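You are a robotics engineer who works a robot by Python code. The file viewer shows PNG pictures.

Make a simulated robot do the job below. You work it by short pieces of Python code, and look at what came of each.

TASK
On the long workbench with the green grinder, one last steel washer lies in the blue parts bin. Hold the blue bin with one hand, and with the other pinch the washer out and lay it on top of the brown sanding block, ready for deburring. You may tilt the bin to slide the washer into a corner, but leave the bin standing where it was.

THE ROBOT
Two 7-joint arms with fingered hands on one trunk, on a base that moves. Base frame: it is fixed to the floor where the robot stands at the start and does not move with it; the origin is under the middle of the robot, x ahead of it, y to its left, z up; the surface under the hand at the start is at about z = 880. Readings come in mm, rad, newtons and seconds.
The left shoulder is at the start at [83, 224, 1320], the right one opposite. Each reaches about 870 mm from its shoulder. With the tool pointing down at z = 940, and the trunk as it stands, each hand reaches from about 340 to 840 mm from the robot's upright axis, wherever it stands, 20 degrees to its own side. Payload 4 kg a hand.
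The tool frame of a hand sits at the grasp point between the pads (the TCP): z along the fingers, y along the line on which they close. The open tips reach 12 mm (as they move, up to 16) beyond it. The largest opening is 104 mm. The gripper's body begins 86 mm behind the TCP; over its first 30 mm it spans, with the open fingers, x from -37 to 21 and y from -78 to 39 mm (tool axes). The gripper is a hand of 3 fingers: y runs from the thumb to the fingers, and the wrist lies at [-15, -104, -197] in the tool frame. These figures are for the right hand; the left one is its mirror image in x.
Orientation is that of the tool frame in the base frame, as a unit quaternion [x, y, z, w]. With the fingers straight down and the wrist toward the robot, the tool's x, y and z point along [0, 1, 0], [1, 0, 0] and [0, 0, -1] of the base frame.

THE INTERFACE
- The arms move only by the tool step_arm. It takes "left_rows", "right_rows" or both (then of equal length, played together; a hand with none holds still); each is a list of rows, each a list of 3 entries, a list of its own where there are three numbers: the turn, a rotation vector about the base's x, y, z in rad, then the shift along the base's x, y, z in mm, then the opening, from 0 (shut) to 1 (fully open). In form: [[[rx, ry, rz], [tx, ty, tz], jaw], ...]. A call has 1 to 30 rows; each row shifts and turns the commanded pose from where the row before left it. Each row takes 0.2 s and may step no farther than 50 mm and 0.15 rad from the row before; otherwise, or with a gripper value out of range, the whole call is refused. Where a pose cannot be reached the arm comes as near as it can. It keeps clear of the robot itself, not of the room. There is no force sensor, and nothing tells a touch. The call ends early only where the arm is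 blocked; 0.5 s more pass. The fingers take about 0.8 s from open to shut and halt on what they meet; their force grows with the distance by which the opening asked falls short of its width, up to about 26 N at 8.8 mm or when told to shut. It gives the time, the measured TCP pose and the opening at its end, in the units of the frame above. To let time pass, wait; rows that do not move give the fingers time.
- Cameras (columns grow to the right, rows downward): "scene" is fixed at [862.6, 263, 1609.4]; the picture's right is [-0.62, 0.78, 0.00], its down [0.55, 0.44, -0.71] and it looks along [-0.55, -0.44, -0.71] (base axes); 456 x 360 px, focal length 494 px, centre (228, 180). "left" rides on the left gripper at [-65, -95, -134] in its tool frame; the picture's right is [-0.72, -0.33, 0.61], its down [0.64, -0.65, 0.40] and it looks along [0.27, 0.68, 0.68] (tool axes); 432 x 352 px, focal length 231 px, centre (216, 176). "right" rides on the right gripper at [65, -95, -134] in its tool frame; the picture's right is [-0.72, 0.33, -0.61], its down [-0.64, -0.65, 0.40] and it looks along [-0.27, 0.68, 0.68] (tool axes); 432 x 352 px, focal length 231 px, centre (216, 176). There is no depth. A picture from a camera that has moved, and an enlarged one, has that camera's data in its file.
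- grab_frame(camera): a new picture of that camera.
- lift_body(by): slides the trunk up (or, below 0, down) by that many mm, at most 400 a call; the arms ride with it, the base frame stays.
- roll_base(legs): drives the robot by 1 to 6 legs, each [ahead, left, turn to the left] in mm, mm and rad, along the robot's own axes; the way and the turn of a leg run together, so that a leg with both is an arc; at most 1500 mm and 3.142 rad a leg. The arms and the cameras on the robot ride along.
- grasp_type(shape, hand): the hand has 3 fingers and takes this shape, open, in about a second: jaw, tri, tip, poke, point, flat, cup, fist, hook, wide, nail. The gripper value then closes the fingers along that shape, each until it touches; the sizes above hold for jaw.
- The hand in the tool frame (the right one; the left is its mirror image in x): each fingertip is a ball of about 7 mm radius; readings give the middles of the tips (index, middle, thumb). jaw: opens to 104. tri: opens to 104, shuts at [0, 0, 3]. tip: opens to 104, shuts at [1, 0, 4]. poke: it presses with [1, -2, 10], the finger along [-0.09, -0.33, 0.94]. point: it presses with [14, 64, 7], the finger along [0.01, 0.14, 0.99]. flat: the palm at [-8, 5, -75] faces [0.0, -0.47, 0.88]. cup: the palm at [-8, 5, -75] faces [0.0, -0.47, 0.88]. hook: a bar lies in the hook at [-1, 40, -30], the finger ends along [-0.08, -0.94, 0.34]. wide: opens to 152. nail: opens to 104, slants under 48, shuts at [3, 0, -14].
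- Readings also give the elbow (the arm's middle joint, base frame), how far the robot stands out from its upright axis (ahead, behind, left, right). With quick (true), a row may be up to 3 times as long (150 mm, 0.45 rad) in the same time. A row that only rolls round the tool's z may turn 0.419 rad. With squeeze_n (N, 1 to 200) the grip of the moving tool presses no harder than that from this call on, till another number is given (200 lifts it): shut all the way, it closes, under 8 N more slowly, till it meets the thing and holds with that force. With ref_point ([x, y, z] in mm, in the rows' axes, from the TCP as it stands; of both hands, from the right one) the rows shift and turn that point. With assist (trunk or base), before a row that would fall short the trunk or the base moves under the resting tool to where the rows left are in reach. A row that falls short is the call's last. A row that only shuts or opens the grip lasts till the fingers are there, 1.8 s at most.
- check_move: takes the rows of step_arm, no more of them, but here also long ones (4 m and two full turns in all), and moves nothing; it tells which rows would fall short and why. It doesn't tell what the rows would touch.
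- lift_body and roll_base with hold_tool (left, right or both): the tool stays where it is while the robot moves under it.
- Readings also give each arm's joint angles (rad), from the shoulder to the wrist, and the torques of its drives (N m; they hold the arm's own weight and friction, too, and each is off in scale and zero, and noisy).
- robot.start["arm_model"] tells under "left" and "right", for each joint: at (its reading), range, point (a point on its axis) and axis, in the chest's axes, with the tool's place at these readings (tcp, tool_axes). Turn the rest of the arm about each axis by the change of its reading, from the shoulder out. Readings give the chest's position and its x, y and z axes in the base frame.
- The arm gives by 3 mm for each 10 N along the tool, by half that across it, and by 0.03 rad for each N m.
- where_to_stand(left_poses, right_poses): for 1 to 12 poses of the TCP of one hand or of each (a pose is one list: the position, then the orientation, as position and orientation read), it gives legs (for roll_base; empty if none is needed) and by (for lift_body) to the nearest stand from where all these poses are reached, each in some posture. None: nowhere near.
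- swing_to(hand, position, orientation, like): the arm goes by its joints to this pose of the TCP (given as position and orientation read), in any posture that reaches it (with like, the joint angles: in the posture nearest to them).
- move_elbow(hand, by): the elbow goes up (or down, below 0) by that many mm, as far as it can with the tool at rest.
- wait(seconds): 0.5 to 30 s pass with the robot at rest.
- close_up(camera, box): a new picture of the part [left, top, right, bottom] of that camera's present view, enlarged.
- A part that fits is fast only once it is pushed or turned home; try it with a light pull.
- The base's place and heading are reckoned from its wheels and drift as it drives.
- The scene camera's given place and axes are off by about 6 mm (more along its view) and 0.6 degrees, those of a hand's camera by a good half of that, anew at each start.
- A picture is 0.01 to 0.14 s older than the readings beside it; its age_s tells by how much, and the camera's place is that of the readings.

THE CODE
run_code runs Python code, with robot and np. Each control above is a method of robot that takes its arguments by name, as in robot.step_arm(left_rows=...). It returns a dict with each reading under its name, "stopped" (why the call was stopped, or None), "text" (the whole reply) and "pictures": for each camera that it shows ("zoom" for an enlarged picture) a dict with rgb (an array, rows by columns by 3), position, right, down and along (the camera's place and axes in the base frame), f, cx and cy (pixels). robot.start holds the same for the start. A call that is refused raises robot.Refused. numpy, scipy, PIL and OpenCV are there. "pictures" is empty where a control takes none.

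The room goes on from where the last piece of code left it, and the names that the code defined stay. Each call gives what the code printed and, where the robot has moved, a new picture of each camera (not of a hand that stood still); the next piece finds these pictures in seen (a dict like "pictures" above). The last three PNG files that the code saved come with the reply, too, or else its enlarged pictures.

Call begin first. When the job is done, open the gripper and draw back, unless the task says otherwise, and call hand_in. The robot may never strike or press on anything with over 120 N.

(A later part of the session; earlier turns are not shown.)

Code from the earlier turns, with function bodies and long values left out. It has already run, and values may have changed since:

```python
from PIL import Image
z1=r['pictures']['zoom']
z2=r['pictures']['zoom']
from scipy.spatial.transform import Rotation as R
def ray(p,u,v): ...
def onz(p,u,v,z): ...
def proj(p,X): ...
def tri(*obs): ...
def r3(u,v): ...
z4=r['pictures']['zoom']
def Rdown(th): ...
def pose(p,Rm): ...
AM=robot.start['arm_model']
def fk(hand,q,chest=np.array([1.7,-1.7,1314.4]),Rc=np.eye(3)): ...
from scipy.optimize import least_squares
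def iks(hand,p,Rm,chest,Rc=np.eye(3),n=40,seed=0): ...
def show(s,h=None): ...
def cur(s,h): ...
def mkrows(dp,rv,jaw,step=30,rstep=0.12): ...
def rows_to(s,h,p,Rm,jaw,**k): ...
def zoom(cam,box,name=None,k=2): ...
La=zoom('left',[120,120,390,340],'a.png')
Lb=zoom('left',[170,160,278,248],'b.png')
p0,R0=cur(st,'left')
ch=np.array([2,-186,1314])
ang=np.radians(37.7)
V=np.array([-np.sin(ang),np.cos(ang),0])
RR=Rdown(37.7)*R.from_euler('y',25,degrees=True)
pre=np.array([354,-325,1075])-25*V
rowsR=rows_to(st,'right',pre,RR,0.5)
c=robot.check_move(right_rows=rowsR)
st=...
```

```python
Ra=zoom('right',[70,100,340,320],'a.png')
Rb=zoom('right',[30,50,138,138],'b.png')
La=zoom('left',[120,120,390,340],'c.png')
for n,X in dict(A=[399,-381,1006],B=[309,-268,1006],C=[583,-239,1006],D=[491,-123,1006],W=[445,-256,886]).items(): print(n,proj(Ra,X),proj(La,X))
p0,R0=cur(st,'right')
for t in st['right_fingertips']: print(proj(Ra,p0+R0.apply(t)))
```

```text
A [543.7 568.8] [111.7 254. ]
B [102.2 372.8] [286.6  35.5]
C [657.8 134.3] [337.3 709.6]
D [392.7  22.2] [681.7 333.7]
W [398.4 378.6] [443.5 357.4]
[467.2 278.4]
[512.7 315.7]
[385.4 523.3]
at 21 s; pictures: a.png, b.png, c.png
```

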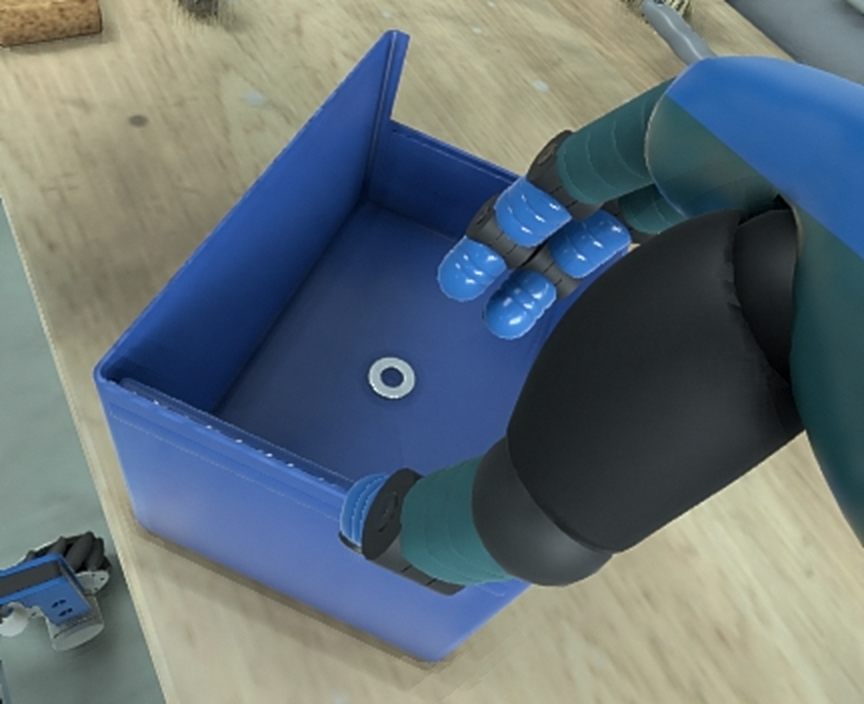

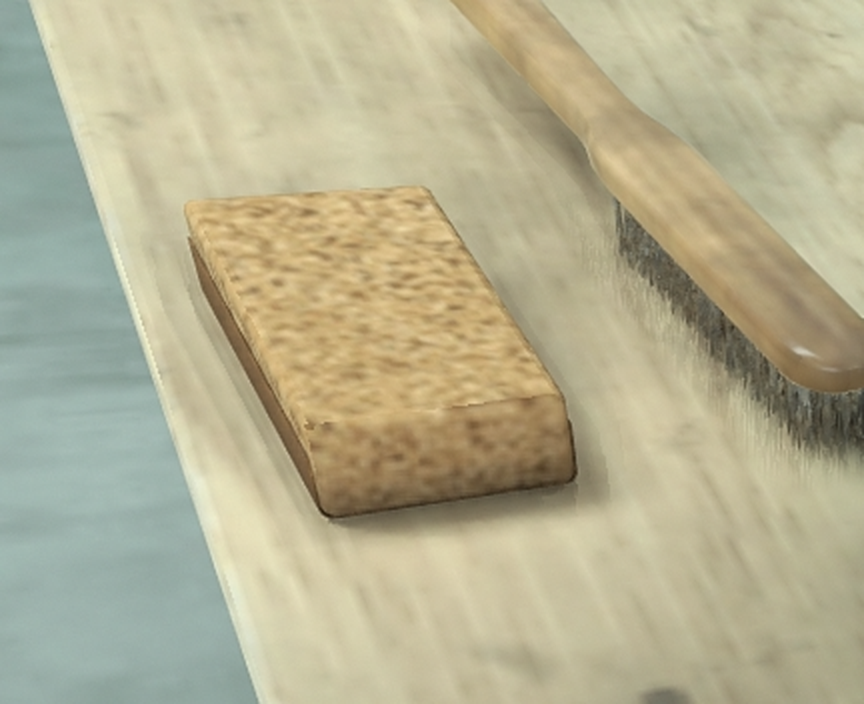

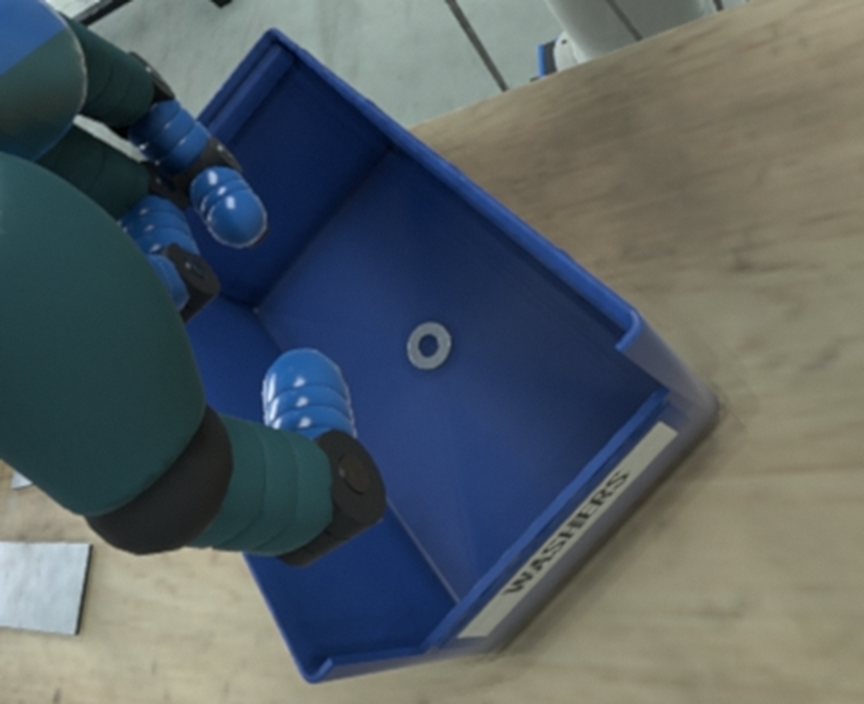

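```python
print('B',tri((Ra,98,375),(La,273,31)),tri((Ra,98,375),(z1,332,28)))
print('D',tri((Ra,394,32),(La,637,312)),tri((Ra,394,32),(z1,315,230)))
print('W',tri((Ra,391.5,378),(La,429,346)),tri((Ra,391.5,378),(z4,230,177)))
print('front-left floor',tri((Ra,366,199),(La,1,1))[1],onz(Ra,366,199,883))
print('back bottom',onz(Ra,143,528,880),onz(Ra,435,662,880))
print('rim back',onz(Ra,98,375,1006),onz(Ra,335,490,1006))
for a,b in [((308,425),(192,69)),((562,393),(145,141)),((428,186),(308,229)),((185,203),(351,149))]:
    print('block',tri((Rb,*a),(z2,*b)))
print('block bottom',tri((Rb,577,480),(z2,143,158)))
```

```text
B (array([ 307.6, -272. , 1011.7]), [0.35118927080677137, 0.3511892708066726]) (array([ 308. , -268.5, 1005.9]), [0.3332080590135787, 0.33320805901345646])
D (array([ 484.4, -133.2, 1008.6]), [1.0244528506974278, 1.0244528506975203]) (array([ 489.9, -126. , 1002.6]), [0.8081601229401589, 0.8081601229402549])
W (array([ 439.5, -258.6,  894. ]), [1.4944727051968014, 1.4944727051967748]) (array([ 443.4, -255. ,  885.4]), [1.706513231452968, 1.7065132314529126])
front-left floor [1.8910925134236012, 1.8910925134235985] [ 490.8 -133.5  883. ]
back bottom [ 311.6 -270.9  880. ] [ 395.6 -377.7  880. ]
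rim back [ 307.7 -268.3 1006. ] [ 355. -332. 1006.]
block (array([331.3,  65. , 908.5]), [0.6160311323371657, 0.6160311323373384])
block (array([393.1,  70.5, 905.7]), [1.4983728098941915, 1.498372809894126])
block (array([386.6, 177.4, 905.6]), [1.3951421252251432, 1.3951421252251108])
block (array([324.1, 171.9, 907.9]), [0.8126147652068632, 0.8126147652067661])
block bottom (array([391.4,  68.8, 881.4]), [1.071234399618757, 1.0712343996188425])
at 21 s; pictures: none, as the robot has not moved
```

```python
RR=Rdown(37)*R.from_euler('y',25,degrees=True)
rowsR=rows_to(st,'right',[368.5,-346.5,1020],RR,0.42,step=20)
c=robot.check_move(right_rows=rowsR);print(c['text'])
st=robot.step_arm(right_rows=rowsR);show(st,'right')
rowsR=rows_to(st,'right',[368.5,-346.5,984],RR,0.42,step=10)
st=robot.step_arm(right_rows=rowsR);show(st,'right')
Ra=zoom('right',[70,100,340,320],'a.png')
La=zoom('left',[130,90,265,200],'b.png')
```

```text
every row is in reach
right fingertips at the last pose, as now bent (base frame): [[388.0, -321.0, 1021.0], [398.0, -334.0, 1014.0], [338.0, -366.0, 1019.0]]
right [369.3, -346.7, 1019.5] [0.435, 0.874, 0.094, -0.196] open 43.4 tips [[4.8, 29.4, 3.7], [-10.2, 28.8, 2.8], [0.6, -30.3, 3.0]] 
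  q [-1.15, 2.435, 0.539, 2.25, 1.086, 0.127, 0.995] tq [8.24, 0.65, 4.54, -0.5, -0.08, 0.76, 0.05] elb [228.1, -641.7, 1455.2]
stopped None base [-2.4, -186.5, -0.001] chest [2.6, -183.5, 1314.0] t 21.9
right [367.7, -347.7, 1000.5] [0.435, 0.874, 0.095, -0.195] open 43.4 tips [[4.8, 29.4, 3.7], [-10.2, 28.8, 2.8], [0.6, -30.3, 3.0]] 
  q [-1.164, 2.552, 0.456, 2.217, 1.468, 0.25, 0.625] tq [8.2, -0.84, 4.47, -0.27, -0.04, 0.59, -0.04] elb [256.5, -619.2, 1454.6]
stopped None base [-2.5, -186.6, -0.001] chest [1.9, -183.8, 1316.1] t 23.2
at 23 s; pictures: scene, right, a.png, b.png
```

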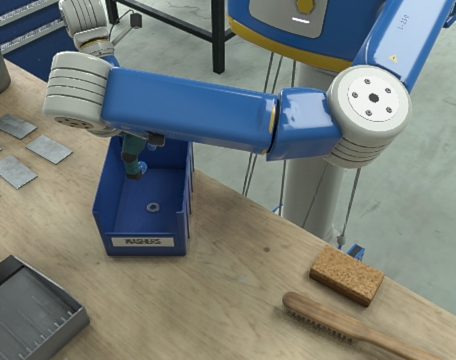

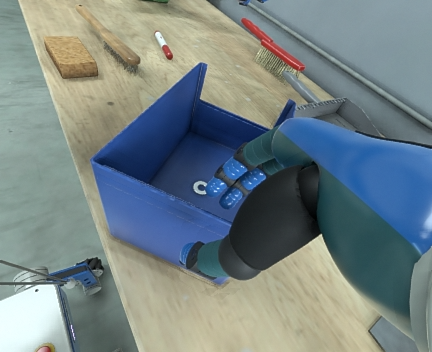

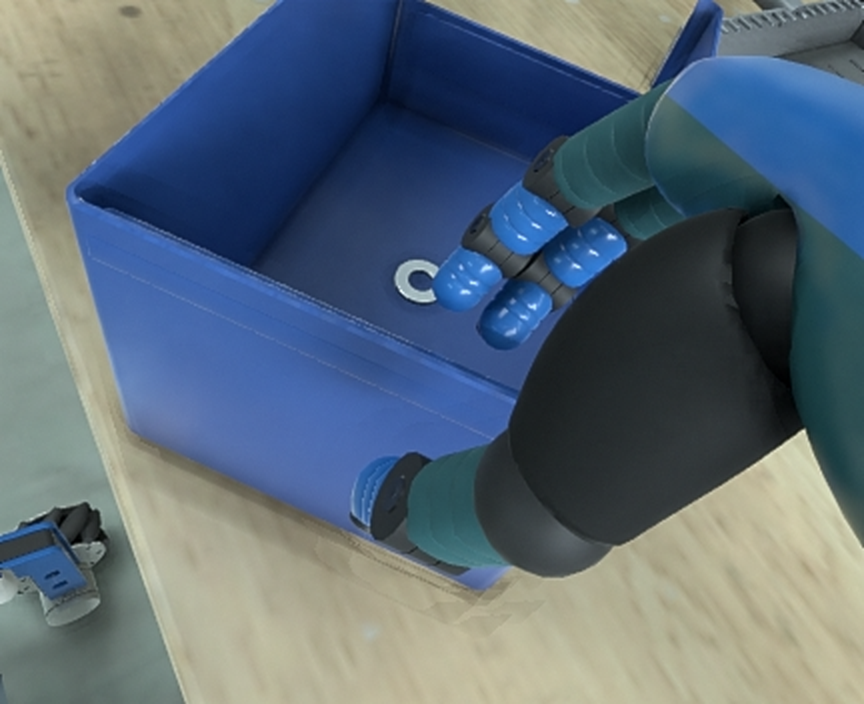

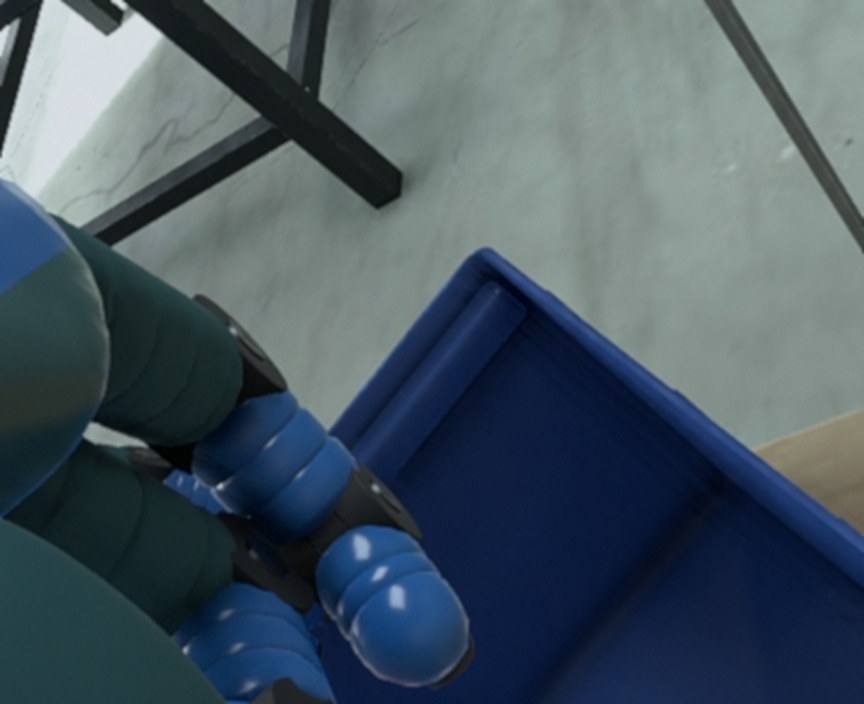

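```python
st=robot.step_arm(right_rows=mkrows([0,0,110],[0,0,0],0.42,step=25));show(st,'right')
st=robot.step_arm(right_rows=rows_to(st,'right',[420,-500,1140],RR,0.42));show(st,'right')
def ik_near(hand,p,Rm,chest,q0,w=3.0):
    rg=np.array(AM[hand]['range'])
    def f(q):
        a,b,_=fk(hand,q,chest)
        return np.r_[(a-p),200*(R.from_matrix(b)*Rm.inv()).as_rotvec(),w*(q-q0)]
    s=least_squares(f,np.clip(q0,rg[:,0]+.01,rg[:,1]-.01),bounds=(rg[:,0],rg[:,1]))
    return s.x,np.abs(s.fun[:6]).max(),fk(hand,s.x,chest)[2][3]
for q0 in ([1.34,1.45,-2.02,2.39,0.43,-0.27,1.36],[0.5,1.3,-1.0,2.3,1.3,-0.8,0.2],[0.02,1.11,-0.45,2.37,1.1,-0.93,0.3]):
    for P in ([420,-500,1140],[368,-346,1075],[368,-346,984]):
        q,e,el=ik_near('right',np.array(P,float),RR,ch,np.array(q0));print(P,np.round(q,2).tolist(),round(e,1),el)
```

```text
right [364.4, -349.4, 1110.0] [0.437, 0.873, 0.096, -0.194] open 43.4 tips [[4.8, 29.4, 3.7], [-10.2, 28.8, 2.8], [0.6, -30.3, 3.0]] 
  q [-0.532, 2.559, 0.11, 2.377, 0.899, 0.302, 1.412] tq [6.73, 4.82, 4.11, -1.75, 0.18, 0.58, -0.06] elb [186.8, -596.4, 1546.7]
stopped None base [-2.5, -186.6, -0.001] chest [1.1, -183.2, 1315.6] t 24.8
right [422.1, -497.7, 1141.1] [0.437, 0.873, 0.095, -0.193] open 43.4 tips [[4.8, 29.4, 3.7], [-10.2, 28.8, 2.8], [0.6, -30.3, 3.0]] 
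  q [-0.407, 2.356, -0.122, 1.97, 0.187, 0.716, 1.932] tq [7.63, 9.18, 5.01, -2.59, 0.4, 0.14, 0.03] elb [147.1, -643.6, 1520.4]
stopped None base [-2.4, -186.6, -0.001] chest [2.0, -184.8, 1317.0] t 27.1
[420, -500, 1140] [1.59, 1.92, -1.87, 2.04, 2.51, -0.8, -0.6] 0.3 [ 101.6 -712.1 1422.4]
[368, -346, 1075] [1.39, 1.7, -1.79, 2.43, 1.71, -0.34, 0.27] 0.3 [ 169.2 -707.  1403.5]
[368, -346, 984] [1.48, 1.46, -2.19, 2.29, 0.48, -0.05, 1.37] 0.0 [ 237.9 -683.5 1387.5]
[420, -500, 1140] [-0.04, 1.34, 0.18, 1.98, 1.96, -1.26, -0.17] 0.1 [  91.6 -722.1 1246. ]
[368, -346, 1075] [0.5, 1.63, -0.79, 2.41, 1.65, -0.56, 0.31] 0.0 [ 144.4 -722.4 1337.3]
[368, -346, 984] [0.38, 1.44, -0.9, 2.29, 1.4, -0.51, 0.29] 0.0 [ 151.3 -717.8 1270.1]
[420, -500, 1140] [0.01, 1.19, 0.24, 1.99, 1.85, -1.4, -0.11] 0.0 [ 100.7 -708.6 1203. ]
[368, -346, 1075] [0.07, 1.22, -0.19, 2.39, 1.48, -1.02, 0.31] 0.0 [ 113.6 -706.7 1202. ]
[368, -346, 984] [-0.0, 1.13, -0.38, 2.27, 1.33, -0.89, 0.16] 0.0 [  97.3 -693.2 1167.7]
at 27 s; pictures: scene, right
```

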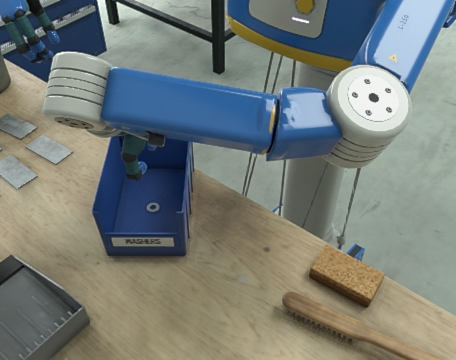

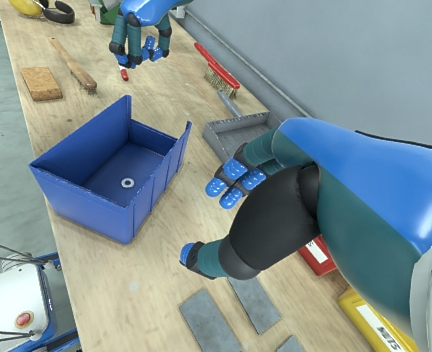

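```python
qa=np.array(st['right_joint angles'])
qb,_,_=ik_near('right',np.array([420,-500,1150.]),RR,ch,np.array([0.1,1.55,0.0,1.98,2.0,-1.1,-0.2]));print(np.round(qb,2).tolist())
for s in np.linspace(0,1,7):
    p,Rm,pts=fk('right',qa+(qb-qa)*s,ch);print(p,'cam',p+Rm@np.array([65,-95,-134]),'elb',pts[3])
```

```text
[-0.08, 1.49, 0.15, 1.98, 2.09, -1.14, -0.22]
[ 420.2 -496.4 1142.4] cam [ 342.4 -551.3 1291.2] elb [ 145.8 -644.3 1518.4]
[ 508.7 -507.8 1174.9] cam [ 372.3 -544.  1281.1] elb [ 125.9 -671.5 1490.3]
[ 558.6 -550.7 1194.7] cam [ 402.6 -545.1 1277.3] elb [ 109.5 -694.1 1456.9]
[ 564.9 -589.1 1184. ] cam [ 417.5 -550.8 1273.7] elb [  97.2 -711.5 1419.2]
[ 536.  -591.5 1154.8] cam [ 409.7 -551.4 1271.6] elb [  89.3 -723.3 1378.3]
[ 484.5 -553.8 1136.3] cam [ 381.5 -547.8 1279.7] elb [  86.1 -729.2 1335.3]
[ 420. -500. 1150.] cam [ 342.8 -555.3 1298.9] elb [  87.7 -729.  1291.5]
at 27 s; pictures: none, as the robot has not moved
```

```python
st=robot.swing_to(hand='right',position=[420,-500,1150],orientation=RR.as_quat().tolist(),like=qb.tolist());show(st)
rows1=rows_to(st,'right',[368.5,-346.5,1065],RR,0.42)
rows2=mkrows([0,0,-81],[0,0,0],0.42,step=15)
print(robot.check_move(right_rows=rows1+rows2)['text'])
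```

```text
left [498.7, -183.5, 1087.6] [0.846, -0.534, -0.006, -0.005] open 34.2 tips [[-1.4, 25.2, -15.0], [9.8, -2.6, -46.8], [-2.4, -26.8, -14.6]] 
  q [1.201, 0.454, -0.922, 1.304, 1.855, -1.82, -1.588] tq [17.82, 4.29, 5.95, 1.54, 0.55, -0.12, 0.12] elb [394.4, 90.9, 1241.6]
right [420.7, -499.5, 1150.7] [0.436, 0.873, 0.098, -0.194] open 43.4 tips [[4.8, 29.4, 3.7], [-10.2, 28.8, 2.8], [-0.3, -29.0, 3.3]] 
  q [-0.089, 1.51, 0.148, 1.988, 2.11, -1.122, -0.229] tq [6.33, 13.27, 7.84, 0.24, 0.48, 0.31, 0.05] elb [85.4, -730.2, 1300.7]
stopped None base [-2.5, -186.6, -0.001] chest [2.0, -184.9, 1316.8] t 30.6
every row is in reach
right fingertips at the last pose, as now bent (base frame): [[386.0, -324.0, 982.0], [396.0, -336.0, 976.0], [344.0, -363.0, 981.0]]
at 31 s; pictures: scene, right
```

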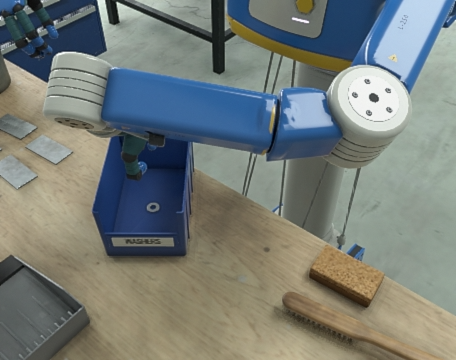

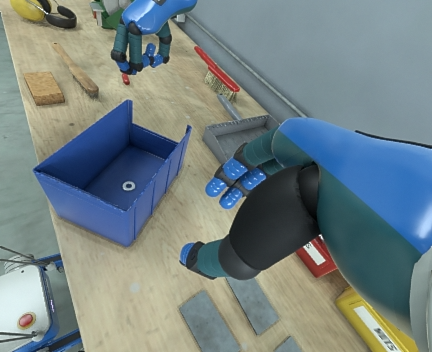

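```python
st=robot.step_arm(right_rows=rows1);show(st,'right')
st=robot.step_arm(right_rows=rows_to(st,'right',[368.5,-346.5,1020],RR,0.42,step=15));show(st,'right')
st=robot.step_arm(right_rows=rows_to(st,'right',[368.5,-346.5,982],RR,0.42,step=10));show(st,'right')
Ra=zoom('right',[70,100,340,320],'a.png')
```

```text
right [367.5, -347.7, 1062.2] [0.436, 0.873, 0.097, -0.194] open 43.4 tips [[4.8, 29.4, 3.7], [-10.2, 28.8, 2.8], [-0.3, -29.0, 3.3]] 
  q [0.124, 1.379, -0.347, 2.388, 1.522, -0.824, 0.302] tq [6.51, 9.6, 6.38, 2.31, 0.05, 0.53, 0.04] elb [117.9, -719.5, 1253.5]
stopped None base [-2.4, -186.6, -0.001] chest [1.7, -184.5, 1316.8] t 33.3
right [368.2, -345.4, 1022.4] [0.436, 0.874, 0.096, -0.192] open 43.4 tips [[4.8, 29.4, 3.7], [-10.2, 28.8, 2.8], [-0.3, -29.0, 3.3]] 
  q [0.108, 1.304, -0.443, 2.337, 1.41, -0.799, 0.269] tq [6.07, 10.23, 6.94, 2.83, 0.11, 0.6, 0.06] elb [118.6, -709.4, 1224.4]
stopped None base [-2.4, -186.6, -0.001] chest [1.8, -184.4, 1316.8] t 34.5
right [368.4, -346.4, 981.7] [0.436, 0.873, 0.096, -0.194] open 43.4 tips [[4.8, 29.4, 3.7], [-10.2, 28.8, 2.8], [-0.3, -29.0, 3.3]] 
  q [0.079, 1.244, -0.51, 2.271, 1.356, -0.763, 0.199] tq [4.99, 9.57, 6.35, 3.8, 0.09, 0.64, 0.03] elb [112.0, -703.7, 1203.0]
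stopped None base [-2.4, -186.6, -0.001] chest [1.9, -184.5, 1316.8] t 35.9
at 36 s; pictures: scene, right, a.png
```

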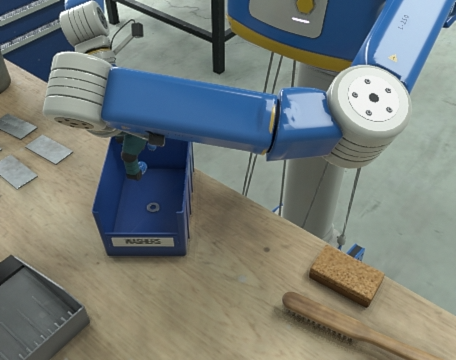

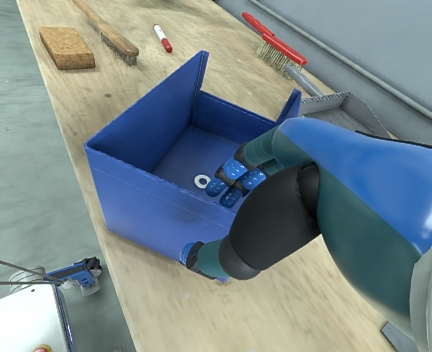

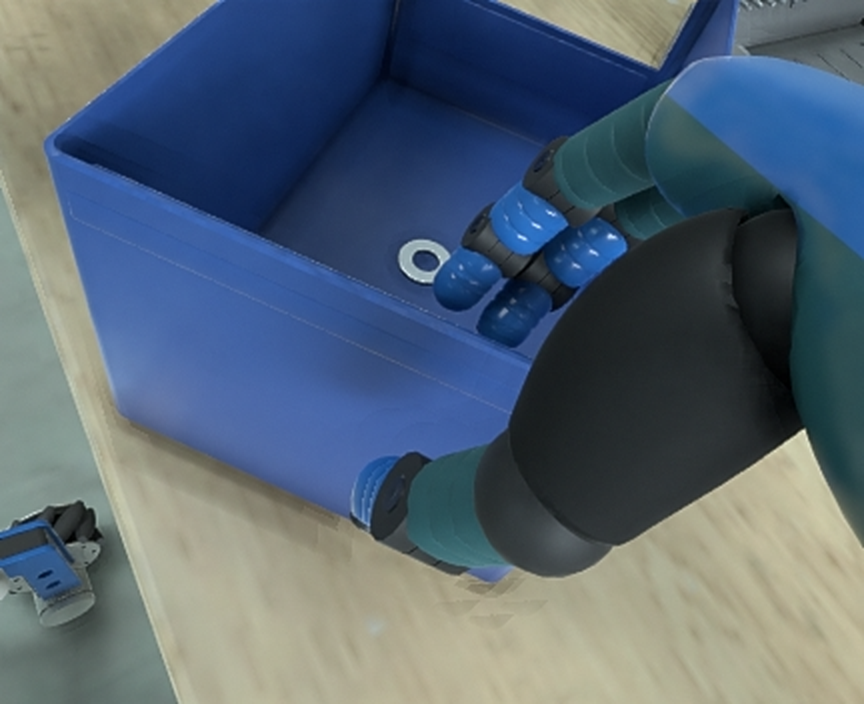

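```python
Sb0=zoom('scene',[80,110,210,270])
st=robot.step_arm(right_rows=[[[0,0,0],[0,0,0],j] for j in (0.35,0.28,0.22,0.17,0.12,0.08,0.04,0.0)]+[[[0,0,0],[0,0,0],0.0]]*2,squeeze_n=10);show(st,'right')
Ra2=zoom('right',[70,100,340,320],'a.png')
Sb1=zoom('scene',[80,110,210,270],'b.png')
```

```text
right [368.2, -345.9, 981.3] [0.436, 0.873, 0.097, -0.194] open 8.4 tips [[6.3, 7.3, 3.5], [-10.0, 8.9, 3.0], [1.6, -5.7, 1.5]] 
  q [0.079, 1.243, -0.511, 2.271, 1.353, -0.763, 0.201] tq [5.71, 8.8, 6.6, 3.3, 0.19, 0.67, 0.04] elb [110.3, -706.4, 1205.0]
stopped None base [-2.4, -186.6, -0.001] chest [1.9, -184.5, 1316.8] t 40.6
at 41 s; pictures: scene, right, a.png, b.png
```

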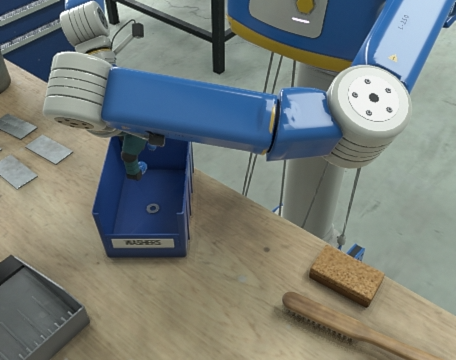

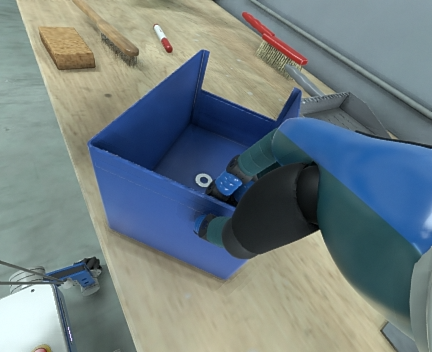

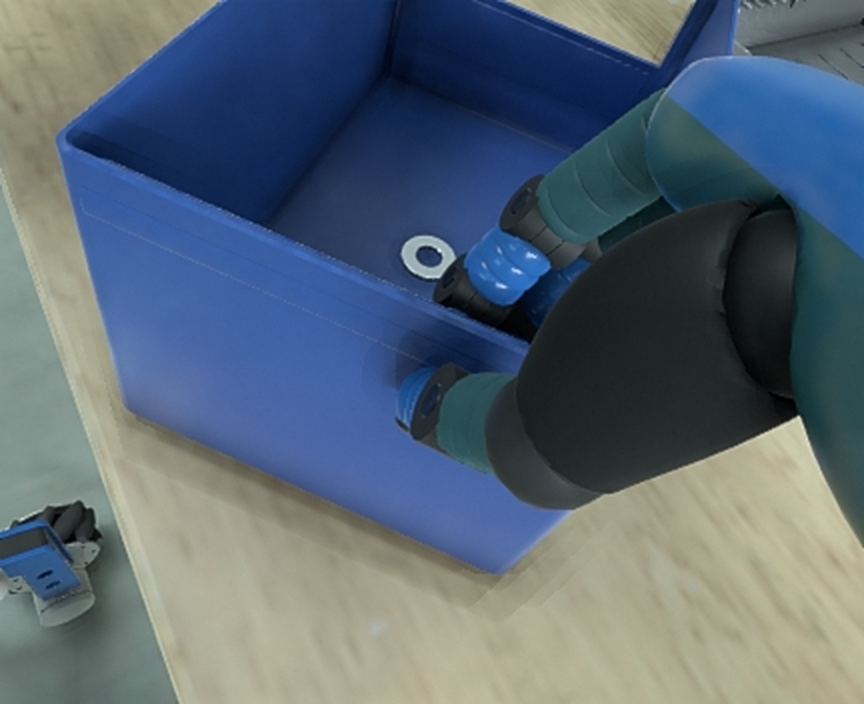

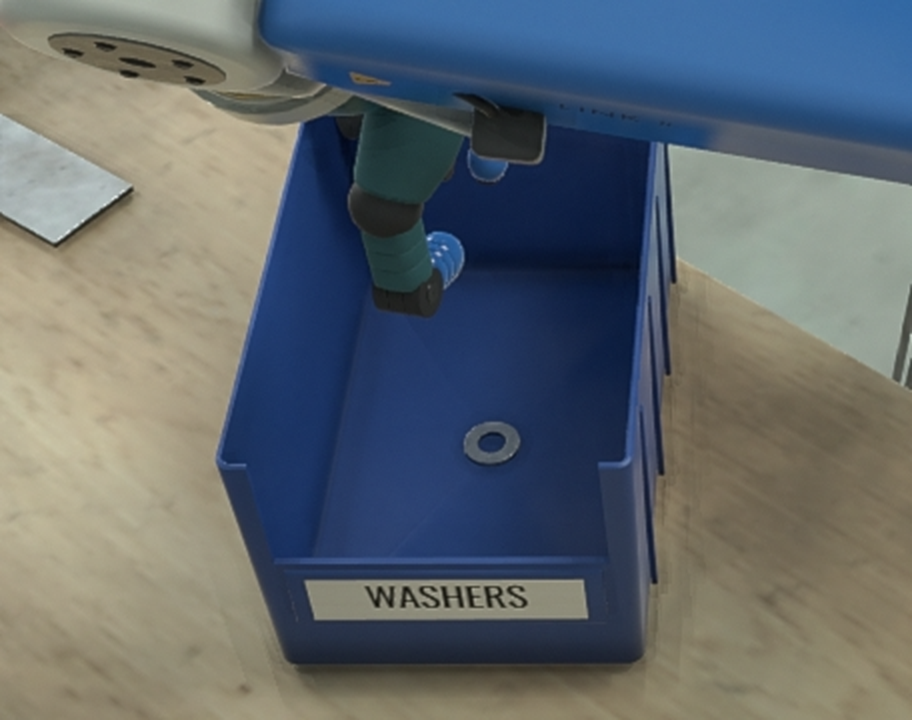

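```python
import cv2
def find_washer(z,guess=None,dbg=None):
    im=z['rgb'].astype(float)
    k=z['cx']*0+1
    m=((im[...,0]/(im[...,2]+1)>0.62)&(im.sum(2)>200)).astype(np.uint8)
    cs,hi=cv2.findContours(m,cv2.RETR_CCOMP,cv2.CHAIN_APPROX_NONE)
    best=None
    for i,c in enumerate(cs):
        if hi[0][i][3]==-1 and hi[0][i][2]!=-1 and len(c)>40:
            e=cv2.fitEllipse(c)
            d=np.hypot(e[0][0]-im.shape[1]/2,e[0][1]-im.shape[0]/2)
            if best is None or d<best[0]: best=(d,e)
    return best[1] if best else None
def look_w(cam,W,half=24,name=None):
    g=robot.grab_frame(camera=cam)['pictures'][cam]
    u,v=proj(g,W)
    z=zoom(cam,[u-half*1.227,v-half,u+half*1.227,v+half],name,k=1)
    e=find_washer(z)
    return z,e
W0=np.array([446,-253.5,885.5])
RL=Rdown(-159)
obs=[]
for i,(P,th) in enumerate([([498,-184,1089],-155),([500,-215,1060],-125),([470,-235,1050],-159)]):
    if i: st=robot.step_arm(left_rows=rows_to(st,'left',P,Rdown(th),0.33))
    st=robot.wait(seconds=0.5)
    z,e=look_w('left',W0,name='abc'[i]+'.png');print(e);show(st,'left')
    obs.append((z,e,cur(st,'left')))
```

```text
((178.36978149414062, 156.32081604003906), (93.78740692138672, 108.15252685546875), 19.407352447509766)
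left [498.6, -183.5, 1087.8] [0.846, -0.534, -0.006, -0.005] open 34.2 tips [[-1.4, 25.2, -15.0], [9.8, -2.6, -46.8], [-2.4, -26.8, -14.6]] 
  q [1.203, 0.454, -0.922, 1.302, 1.855, -1.82, -1.588] tq [17.24, 4.25, 6.22, 1.68, 0.57, -0.12, 0.08] elb [394.4, 90.9, 1241.6]
stopped None base [-2.4, -186.6, -0.001] chest [1.9, -184.5, 1316.8] t 41.1
((178.41192626953125, 152.68426513671875), (112.26012420654297, 122.96846008300781), 45.780391693115234)
left [501.1, -215.0, 1061.2] [0.953, -0.303, 0.002, 0.004] open 34.2 tips [[-1.4, 25.2, -15.0], [9.8, -2.6, -46.8], [-2.4, -26.8, -14.6]] 
  q [1.075, 0.497, -0.883, 1.454, 1.731, -1.496, -1.15] tq [16.09, 4.02, 5.94, 2.04, 0.58, 0.15, 0.0] elb [376.3, 115.6, 1210.3]
stopped None base [-2.4, -186.6, -0.001] chest [1.8, -184.3, 1316.8] t 43.1
((171.7795867919922, 157.0557403564453), (122.75096893310547, 132.6009979248047), 9.830754280090332)
left [471.7, -235.5, 1048.8] [0.825, -0.565, 0.0, -0.001] open 34.2 tips [[-1.4, 25.2, -15.0], [9.8, -2.6, -46.8], [-2.4, -26.8, -14.6]] 
  q [1.178, 0.335, -0.988, 1.288, 1.796, -1.749, -1.613] tq [16.2, 2.92, 5.71, 1.7, 0.56, -0.09, 0.11] elb [392.1, 55.1, 1221.7]
stopped None base [-2.4, -186.6, -0.001] chest [2.6, -185.6, 1318.0] t 45.1
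at 45 s; pictures: scene, left, a.png, b.png, c.png
```

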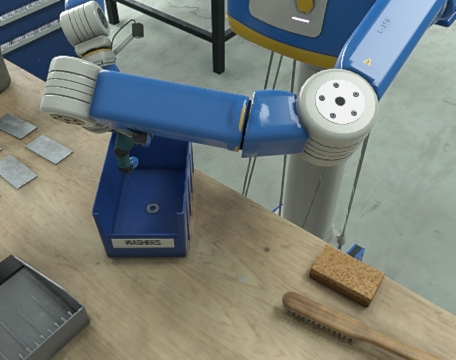

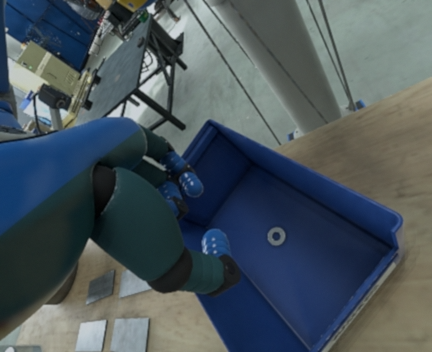

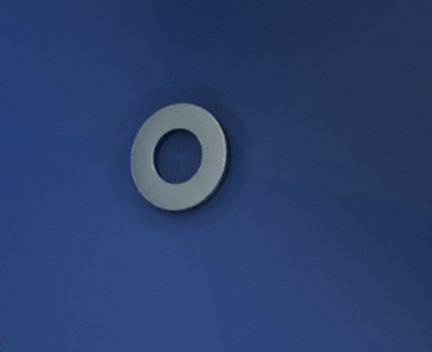

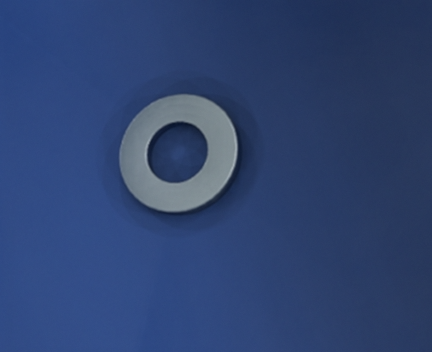

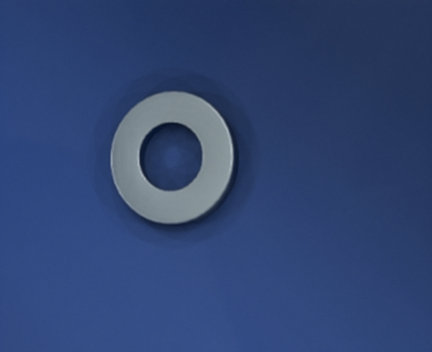

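```python
for i,P in enumerate([[462,-242,1000],[455,-247,950]]):
    st=robot.step_arm(left_rows=rows_to(st,'left',P,RL,0.33,step=15))
    st=robot.wait(seconds=0.5)
    z,e=look_w('left',W0,half=30);print(e);show(st,'left')
    obs.append((z,e,cur(st,'left')))
def corr(z,pose_,x):
    p0,R0=pose_; Rc=R.from_rotvec(R0.apply(x[3:6]))
    q=dict(z);q['position']=z['position']+R0.apply(x[:3])
    for k in ('right','down','along'): q[k]=Rc.apply(z[k])
    return q
def ell(z,W,D):
    a=np.linspace(0,2*np.pi,40,endpoint=False)
    pts=np.array([proj(z,W+D/2*np.array([np.cos(t),np.sin(t),0])) for t in a],np.float32)
    return cv2.fitEllipse(pts)
pL0=(np.array([498.4,-184.0,1089.0]),R.from_quat([0.844,-0.536,-0.005,-0.006]))
def resid(x):
    W=x[6:9];D=x[9];r=[x[:3]/4,x[3:6]/0.006,[(D-24)/0.3]]
    for z,e,ps in obs:
        q=corr(z,ps,x);d=np.linalg.norm(W-q['position'])
        r.append((proj(q,W)-np.array(e[0])-0.5)*d/q['f']/0.8)
        m=ell(q,W,D);r.append([(max(m[1])-max(e[1]))/max(e[1])/0.015])
    q=corr(Lb,pL0,x)
    for t,uv in (([-1.4,25.2,-15],(190,225)),([-2.2,-25.7,-15],(365,655))):
        X=pL0[0]+pL0[1].apply(t);d=np.linalg.norm(X-q['position']);r.append((proj(q,X)-uv)*d/q['f']/1.0)
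    d=np.linalg.norm(W-Ra2['position']);r.append((proj(Ra2,W)-(428,258))*d/Ra2['f']/2.5)
    return np.concatenate(r)
sol=least_squares(resid,np.r_[np.zeros(6),W0,24],diff_step=None,x_scale=[1,1,1,.002,.002,.002,1,1,1,.1],jac=lambda x:np.column_stack([(resid(x+h)-resid(x-h))/(2*h.sum()) for h in np.diag([.3,.3,.3,.001,.001,.001,.3,.3,.3,.1])]))
xc=sol.x;print(np.round(xc,3).tolist(),sol.cost,np.round(np.sqrt(np.diag(np.linalg.inv(sol.jac.T@sol.jac))),2).tolist());print(sol.fun)
zoom('scene',[40,90,230,270],'a.png');zoom('right',[140,20,340,230],'b.png')
```

```text
((179.73828125, 155.1562042236328), (109.58122253417969, 122.03231811523438), 14.796369552612305)
left [461.3, -241.9, 1001.0] [0.825, -0.565, 0.0, -0.001] open 34.2 tips [[-1.4, 25.2, -15.0], [9.8, -2.6, -46.8], [-2.4, -26.8, -14.6]] 
  q [1.114, 0.297, -1.033, 1.26, 1.731, -1.691, -1.655] tq [16.15, 3.03, 5.6, 2.14, 0.58, -0.12, 0.13] elb [381.0, 49.3, 1201.3]
stopped None base [-2.4, -186.6, -0.001] chest [2.5, -185.7, 1317.9] t 46.8
((171.12991333007812, 152.5154266357422), (120.37399291992188, 143.64820861816406), 18.5916690826416)
left [455.4, -247.3, 950.1] [0.822, -0.569, 0.0, -0.003] open 34.2 tips [[-1.4, 25.2, -15.0], [9.8, -2.6, -46.8], [-2.4, -26.8, -14.6]] 
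  q [1.058, 0.248, -1.079, 1.182, 1.67, -1.639, -1.731] tq [16.11, 2.61, 5.21, 2.34, 0.61, -0.22, 0.13] elb [370.4, 40.0, 1176.8]
stopped None base [-2.4, -186.6, -0.001] chest [2.5, -185.4, 1318.0] t 48.7
[-3.532, -2.157, 2.524, 0.005, -0.0, 0.003, 442.747, -254.312, 887.936, 23.912] 2.961867751393655 [1.32, 1.43, 1.58, 0.0, 0.0, 0.01, 0.96, 1.1, 1.95, 0.22]
[-0.9 -0.5  0.6  0.8 -0.   0.6 -0.3  0.2 -0.4  0.1  0.7  0.9  0.2 -0.1
 -0.6 -0.2 -0.6  0.3 -0.1 -0.5  0.2  0.2  0.3 -0.6  0.4 -0.1  0.1  0.3]
at 49 s; pictures: scene, left, a.png, b.png
```

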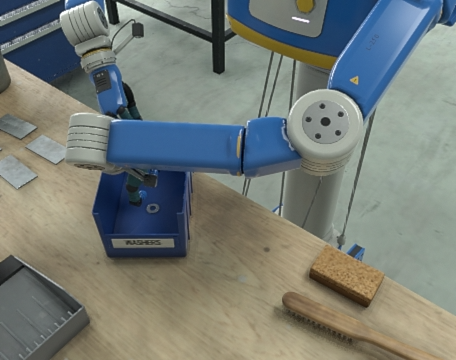

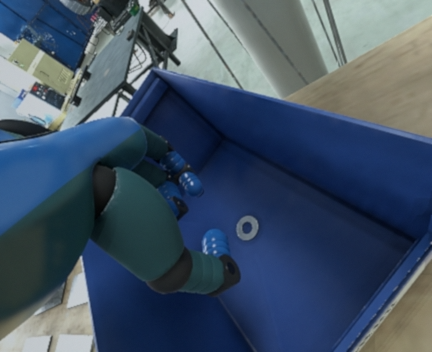

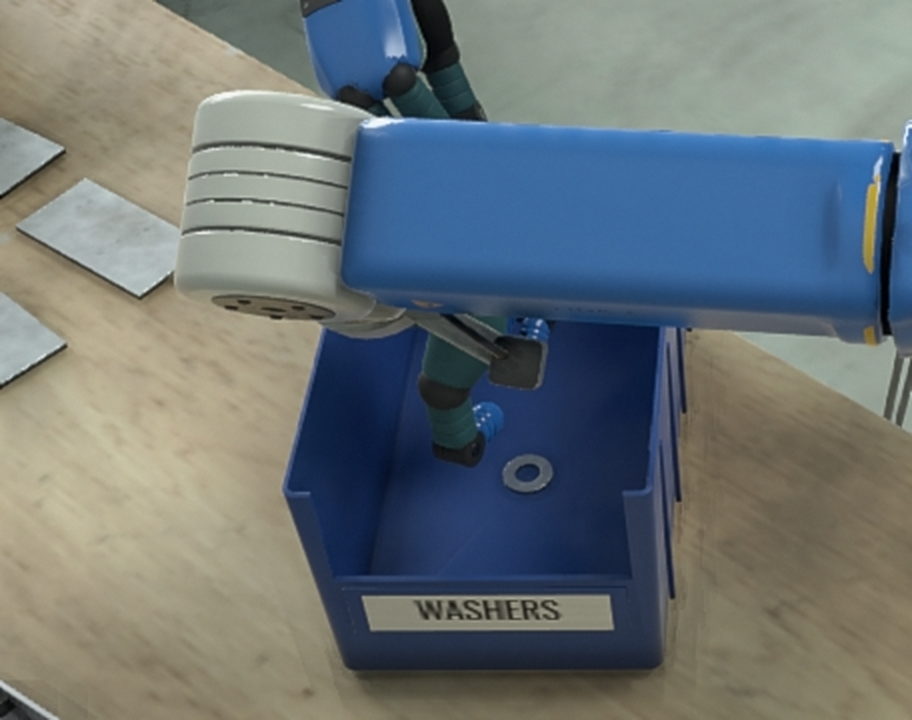

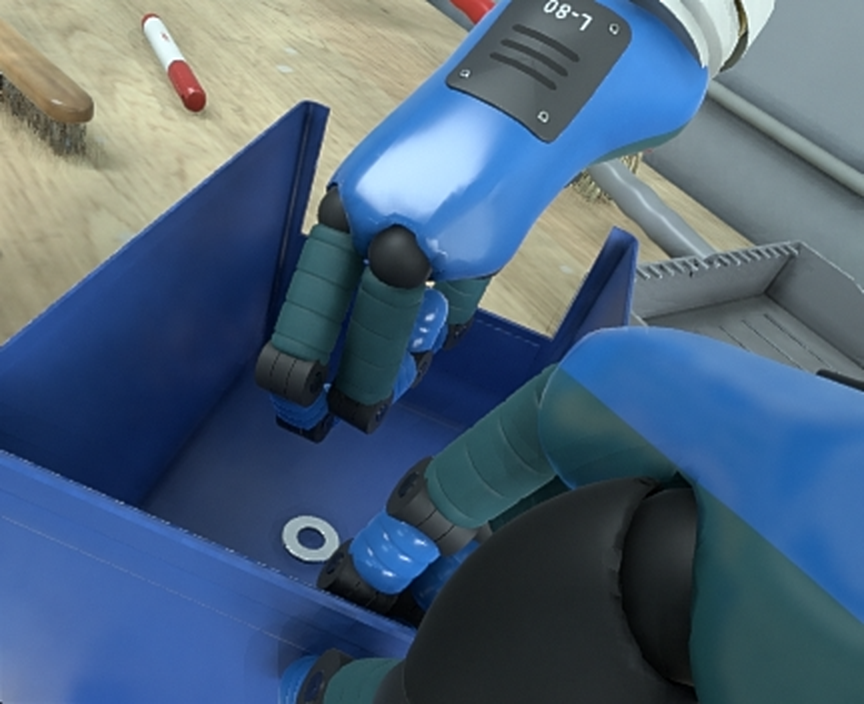

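```python
W=xc[6:9].copy()
off=RL.apply([-2.1,-0.3,0])
T=W-off;print(T)
st=robot.step_arm(left_rows=rows_to(st,'left',[T[0],T[1],930],RL,0.35,step=10))
st=robot.step_arm(left_rows=rows_to(st,'left',[T[0],T[1],902],RL,0.35,step=10))
st=robot.wait(seconds=0.5);show(st)
z,e=look_w('left',W,half=60);print(e)
Lz=zoom('left',[160,160,283,260],'c.png')
zoom('scene',[40,110,230,270],'a.png');zoom('right',[160,0,380,200],'b.png')
```

```text
[ 443.2 -256.4  887.9]
left [443.5, -257.5, 902.4] [0.825, -0.566, 0.004, 0.0] open 35.1 tips [[-1.7, 24.6, -14.3], [9.8, -2.6, -46.8], [-2.4, -26.8, -14.6]] 
  q [1.012, 0.195, -1.138, 1.103, 1.637, -1.559, -1.787] tq [15.43, 1.99, 4.96, 2.7, 0.54, -0.24, 0.13] elb [361.4, 26.6, 1158.9]
right [368.4, -346.1, 982.5] [0.436, 0.874, 0.097, -0.194] open 2.6 tips [[5.3, 7.3, 2.8], [-11.0, 8.8, 4.1], [0.1, -6.6, 1.9]] 
  q [0.08, 1.241, -0.513, 2.269, 1.351, -0.763, 0.201] tq [4.94, 9.32, 5.58, 2.72, 0.14, 0.1, -0.01] elb [111.5, -704.3, 1202.5]
stopped None base [-2.4, -186.6, -0.001] chest [2.4, -185.6, 1318.1] t 51.2
((195.7600555419922, 174.64674377441406), (62.51426696777344, 76.1456069946289), 12.653735160827637)
at 51 s; pictures: scene, right, left, c.png, a.png, b.png
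```

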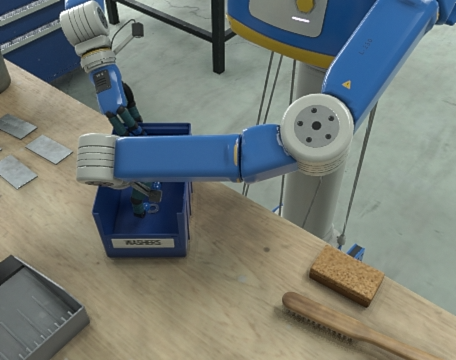

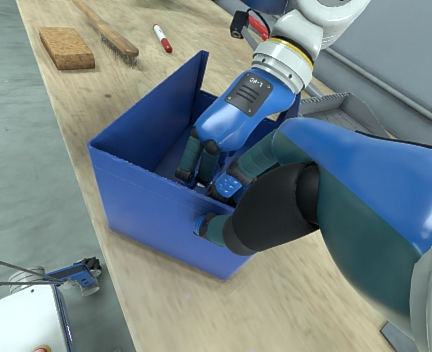

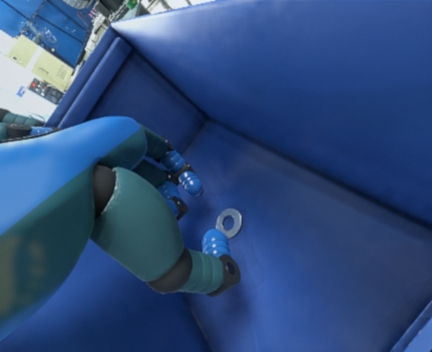

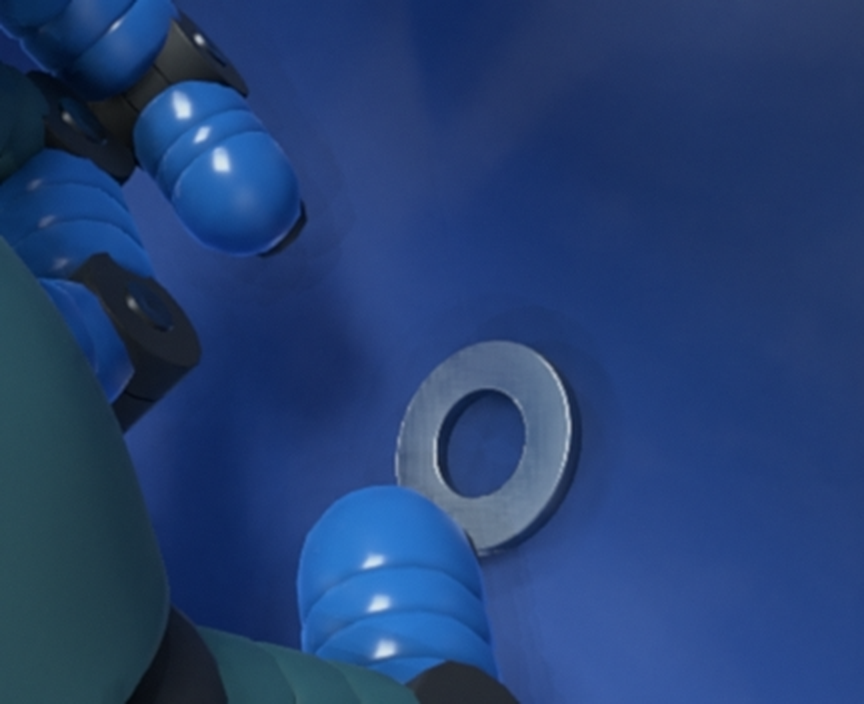

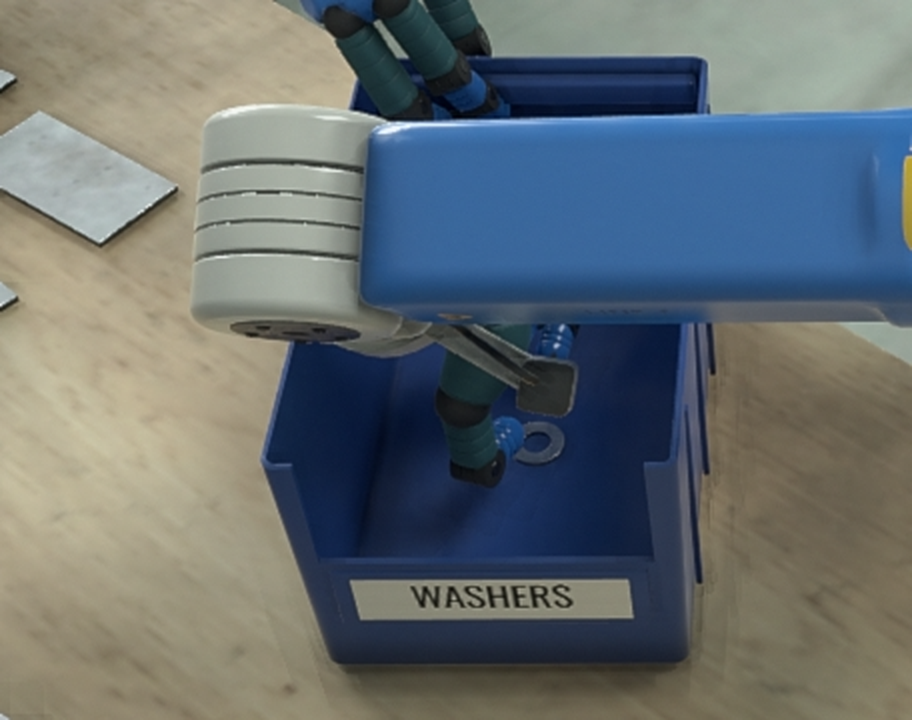

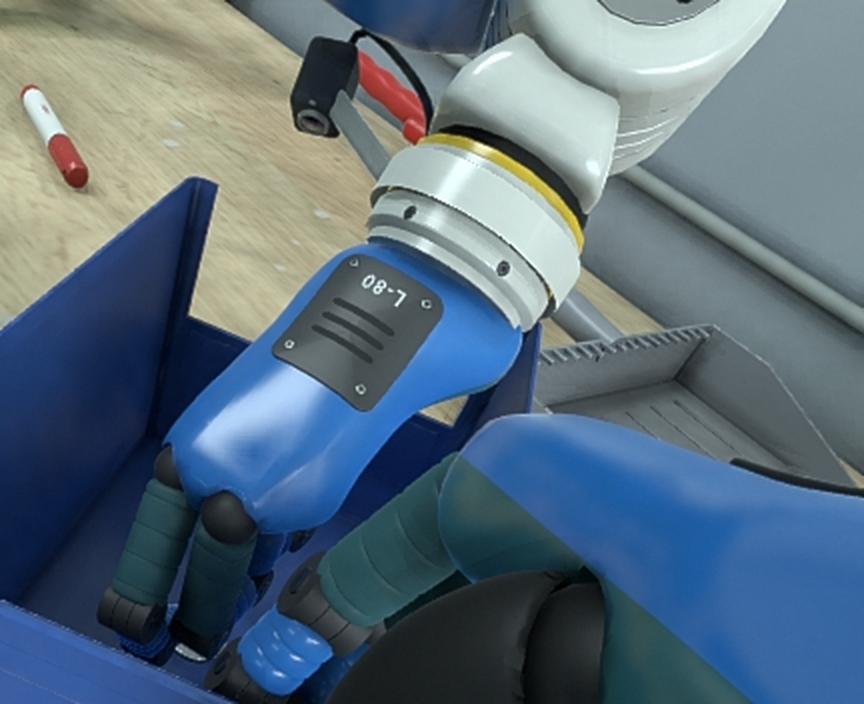

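```python
obs.append((Lz,((486-.5,448-.5),(172,220),12),cur(st,'left')))
def fit():
    global xc
    sol=least_squares(resid,xc,x_scale=[1,1,1,.002,.002,.002,1,1,1,.1],jac=lambda x:np.column_stack([(resid(x+h)-resid(x-h))/(2*h.sum()) for h in np.diag([.3,.3,.3,.001,.001,.001,.3,.3,.3,.1])]))
    xc=sol.x;print(np.round(xc,3).tolist(),sol.cost)
fit()
W=xc[6:9].copy();T=W-off;print(T)
st=robot.step_arm(left_rows=rows_to(st,'left',[T[0],T[1],886],RL,0.35,step=5))
st=robot.wait(seconds=0.5);show(st,'left')
def overlay(name,box=[160,160,283,260],Wp=None):
    z=zoom('left',box);q=corr(z,cur(st,'left'),xc);p0,R0=cur(st,'left')
    im=cv2.resize(z['rgb'],None,fx=2,fy=2,interpolation=cv2.INTER_LANCZOS4)
    for t in (st['left_fingertips'][0],st['left_fingertips'][2]):
        for dz,c in ((0,(255,255,0)),(7,(255,0,0))):
            cv2.circle(im,tuple(int(a) for a in proj(q,p0+R0.apply(np.array(t)+[0,0,dz]))),3,c,-1)
    Wp=W if Wp is None else Wp
    for t in np.linspace(0,2*np.pi,24): cv2.circle(im,tuple(int(a) for a in proj(q,Wp+12*np.array([np.cos(t),np.sin(t),0]))),1,(0,255,0),-1)
    Image.fromarray(im).save(name);return z,q
Lz,q=overlay('a.png')
zoom('scene',[125,180,180,225],'b.png');
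```

```text
[-3.56, -1.536, 3.166, 0.005, 0.002, 0.003, 443.216, -254.34, 888.872, 23.857] 4.37852209453558
[ 443.7 -256.4  888.9]
left [443.7, -256.7, 886.1] [0.824, -0.566, -0.002, -0.002] open 35.1 tips [[-1.7, 24.6, -14.3], [9.8, -2.6, -46.8], [-2.4, -26.8, -14.6]] 
  q [1.002, 0.173, -1.148, 1.049, 1.625, -1.55, -1.82] tq [15.7, 1.56, 4.83, 2.73, 0.51, -0.23, 0.11] elb [358.4, 22.9, 1157.0]
stopped None base [-2.4, -186.6, -0.001] chest [2.5, -185.4, 1318.1] t 52.7
at 53 s; pictures: scene, left, a.png, b.png
```

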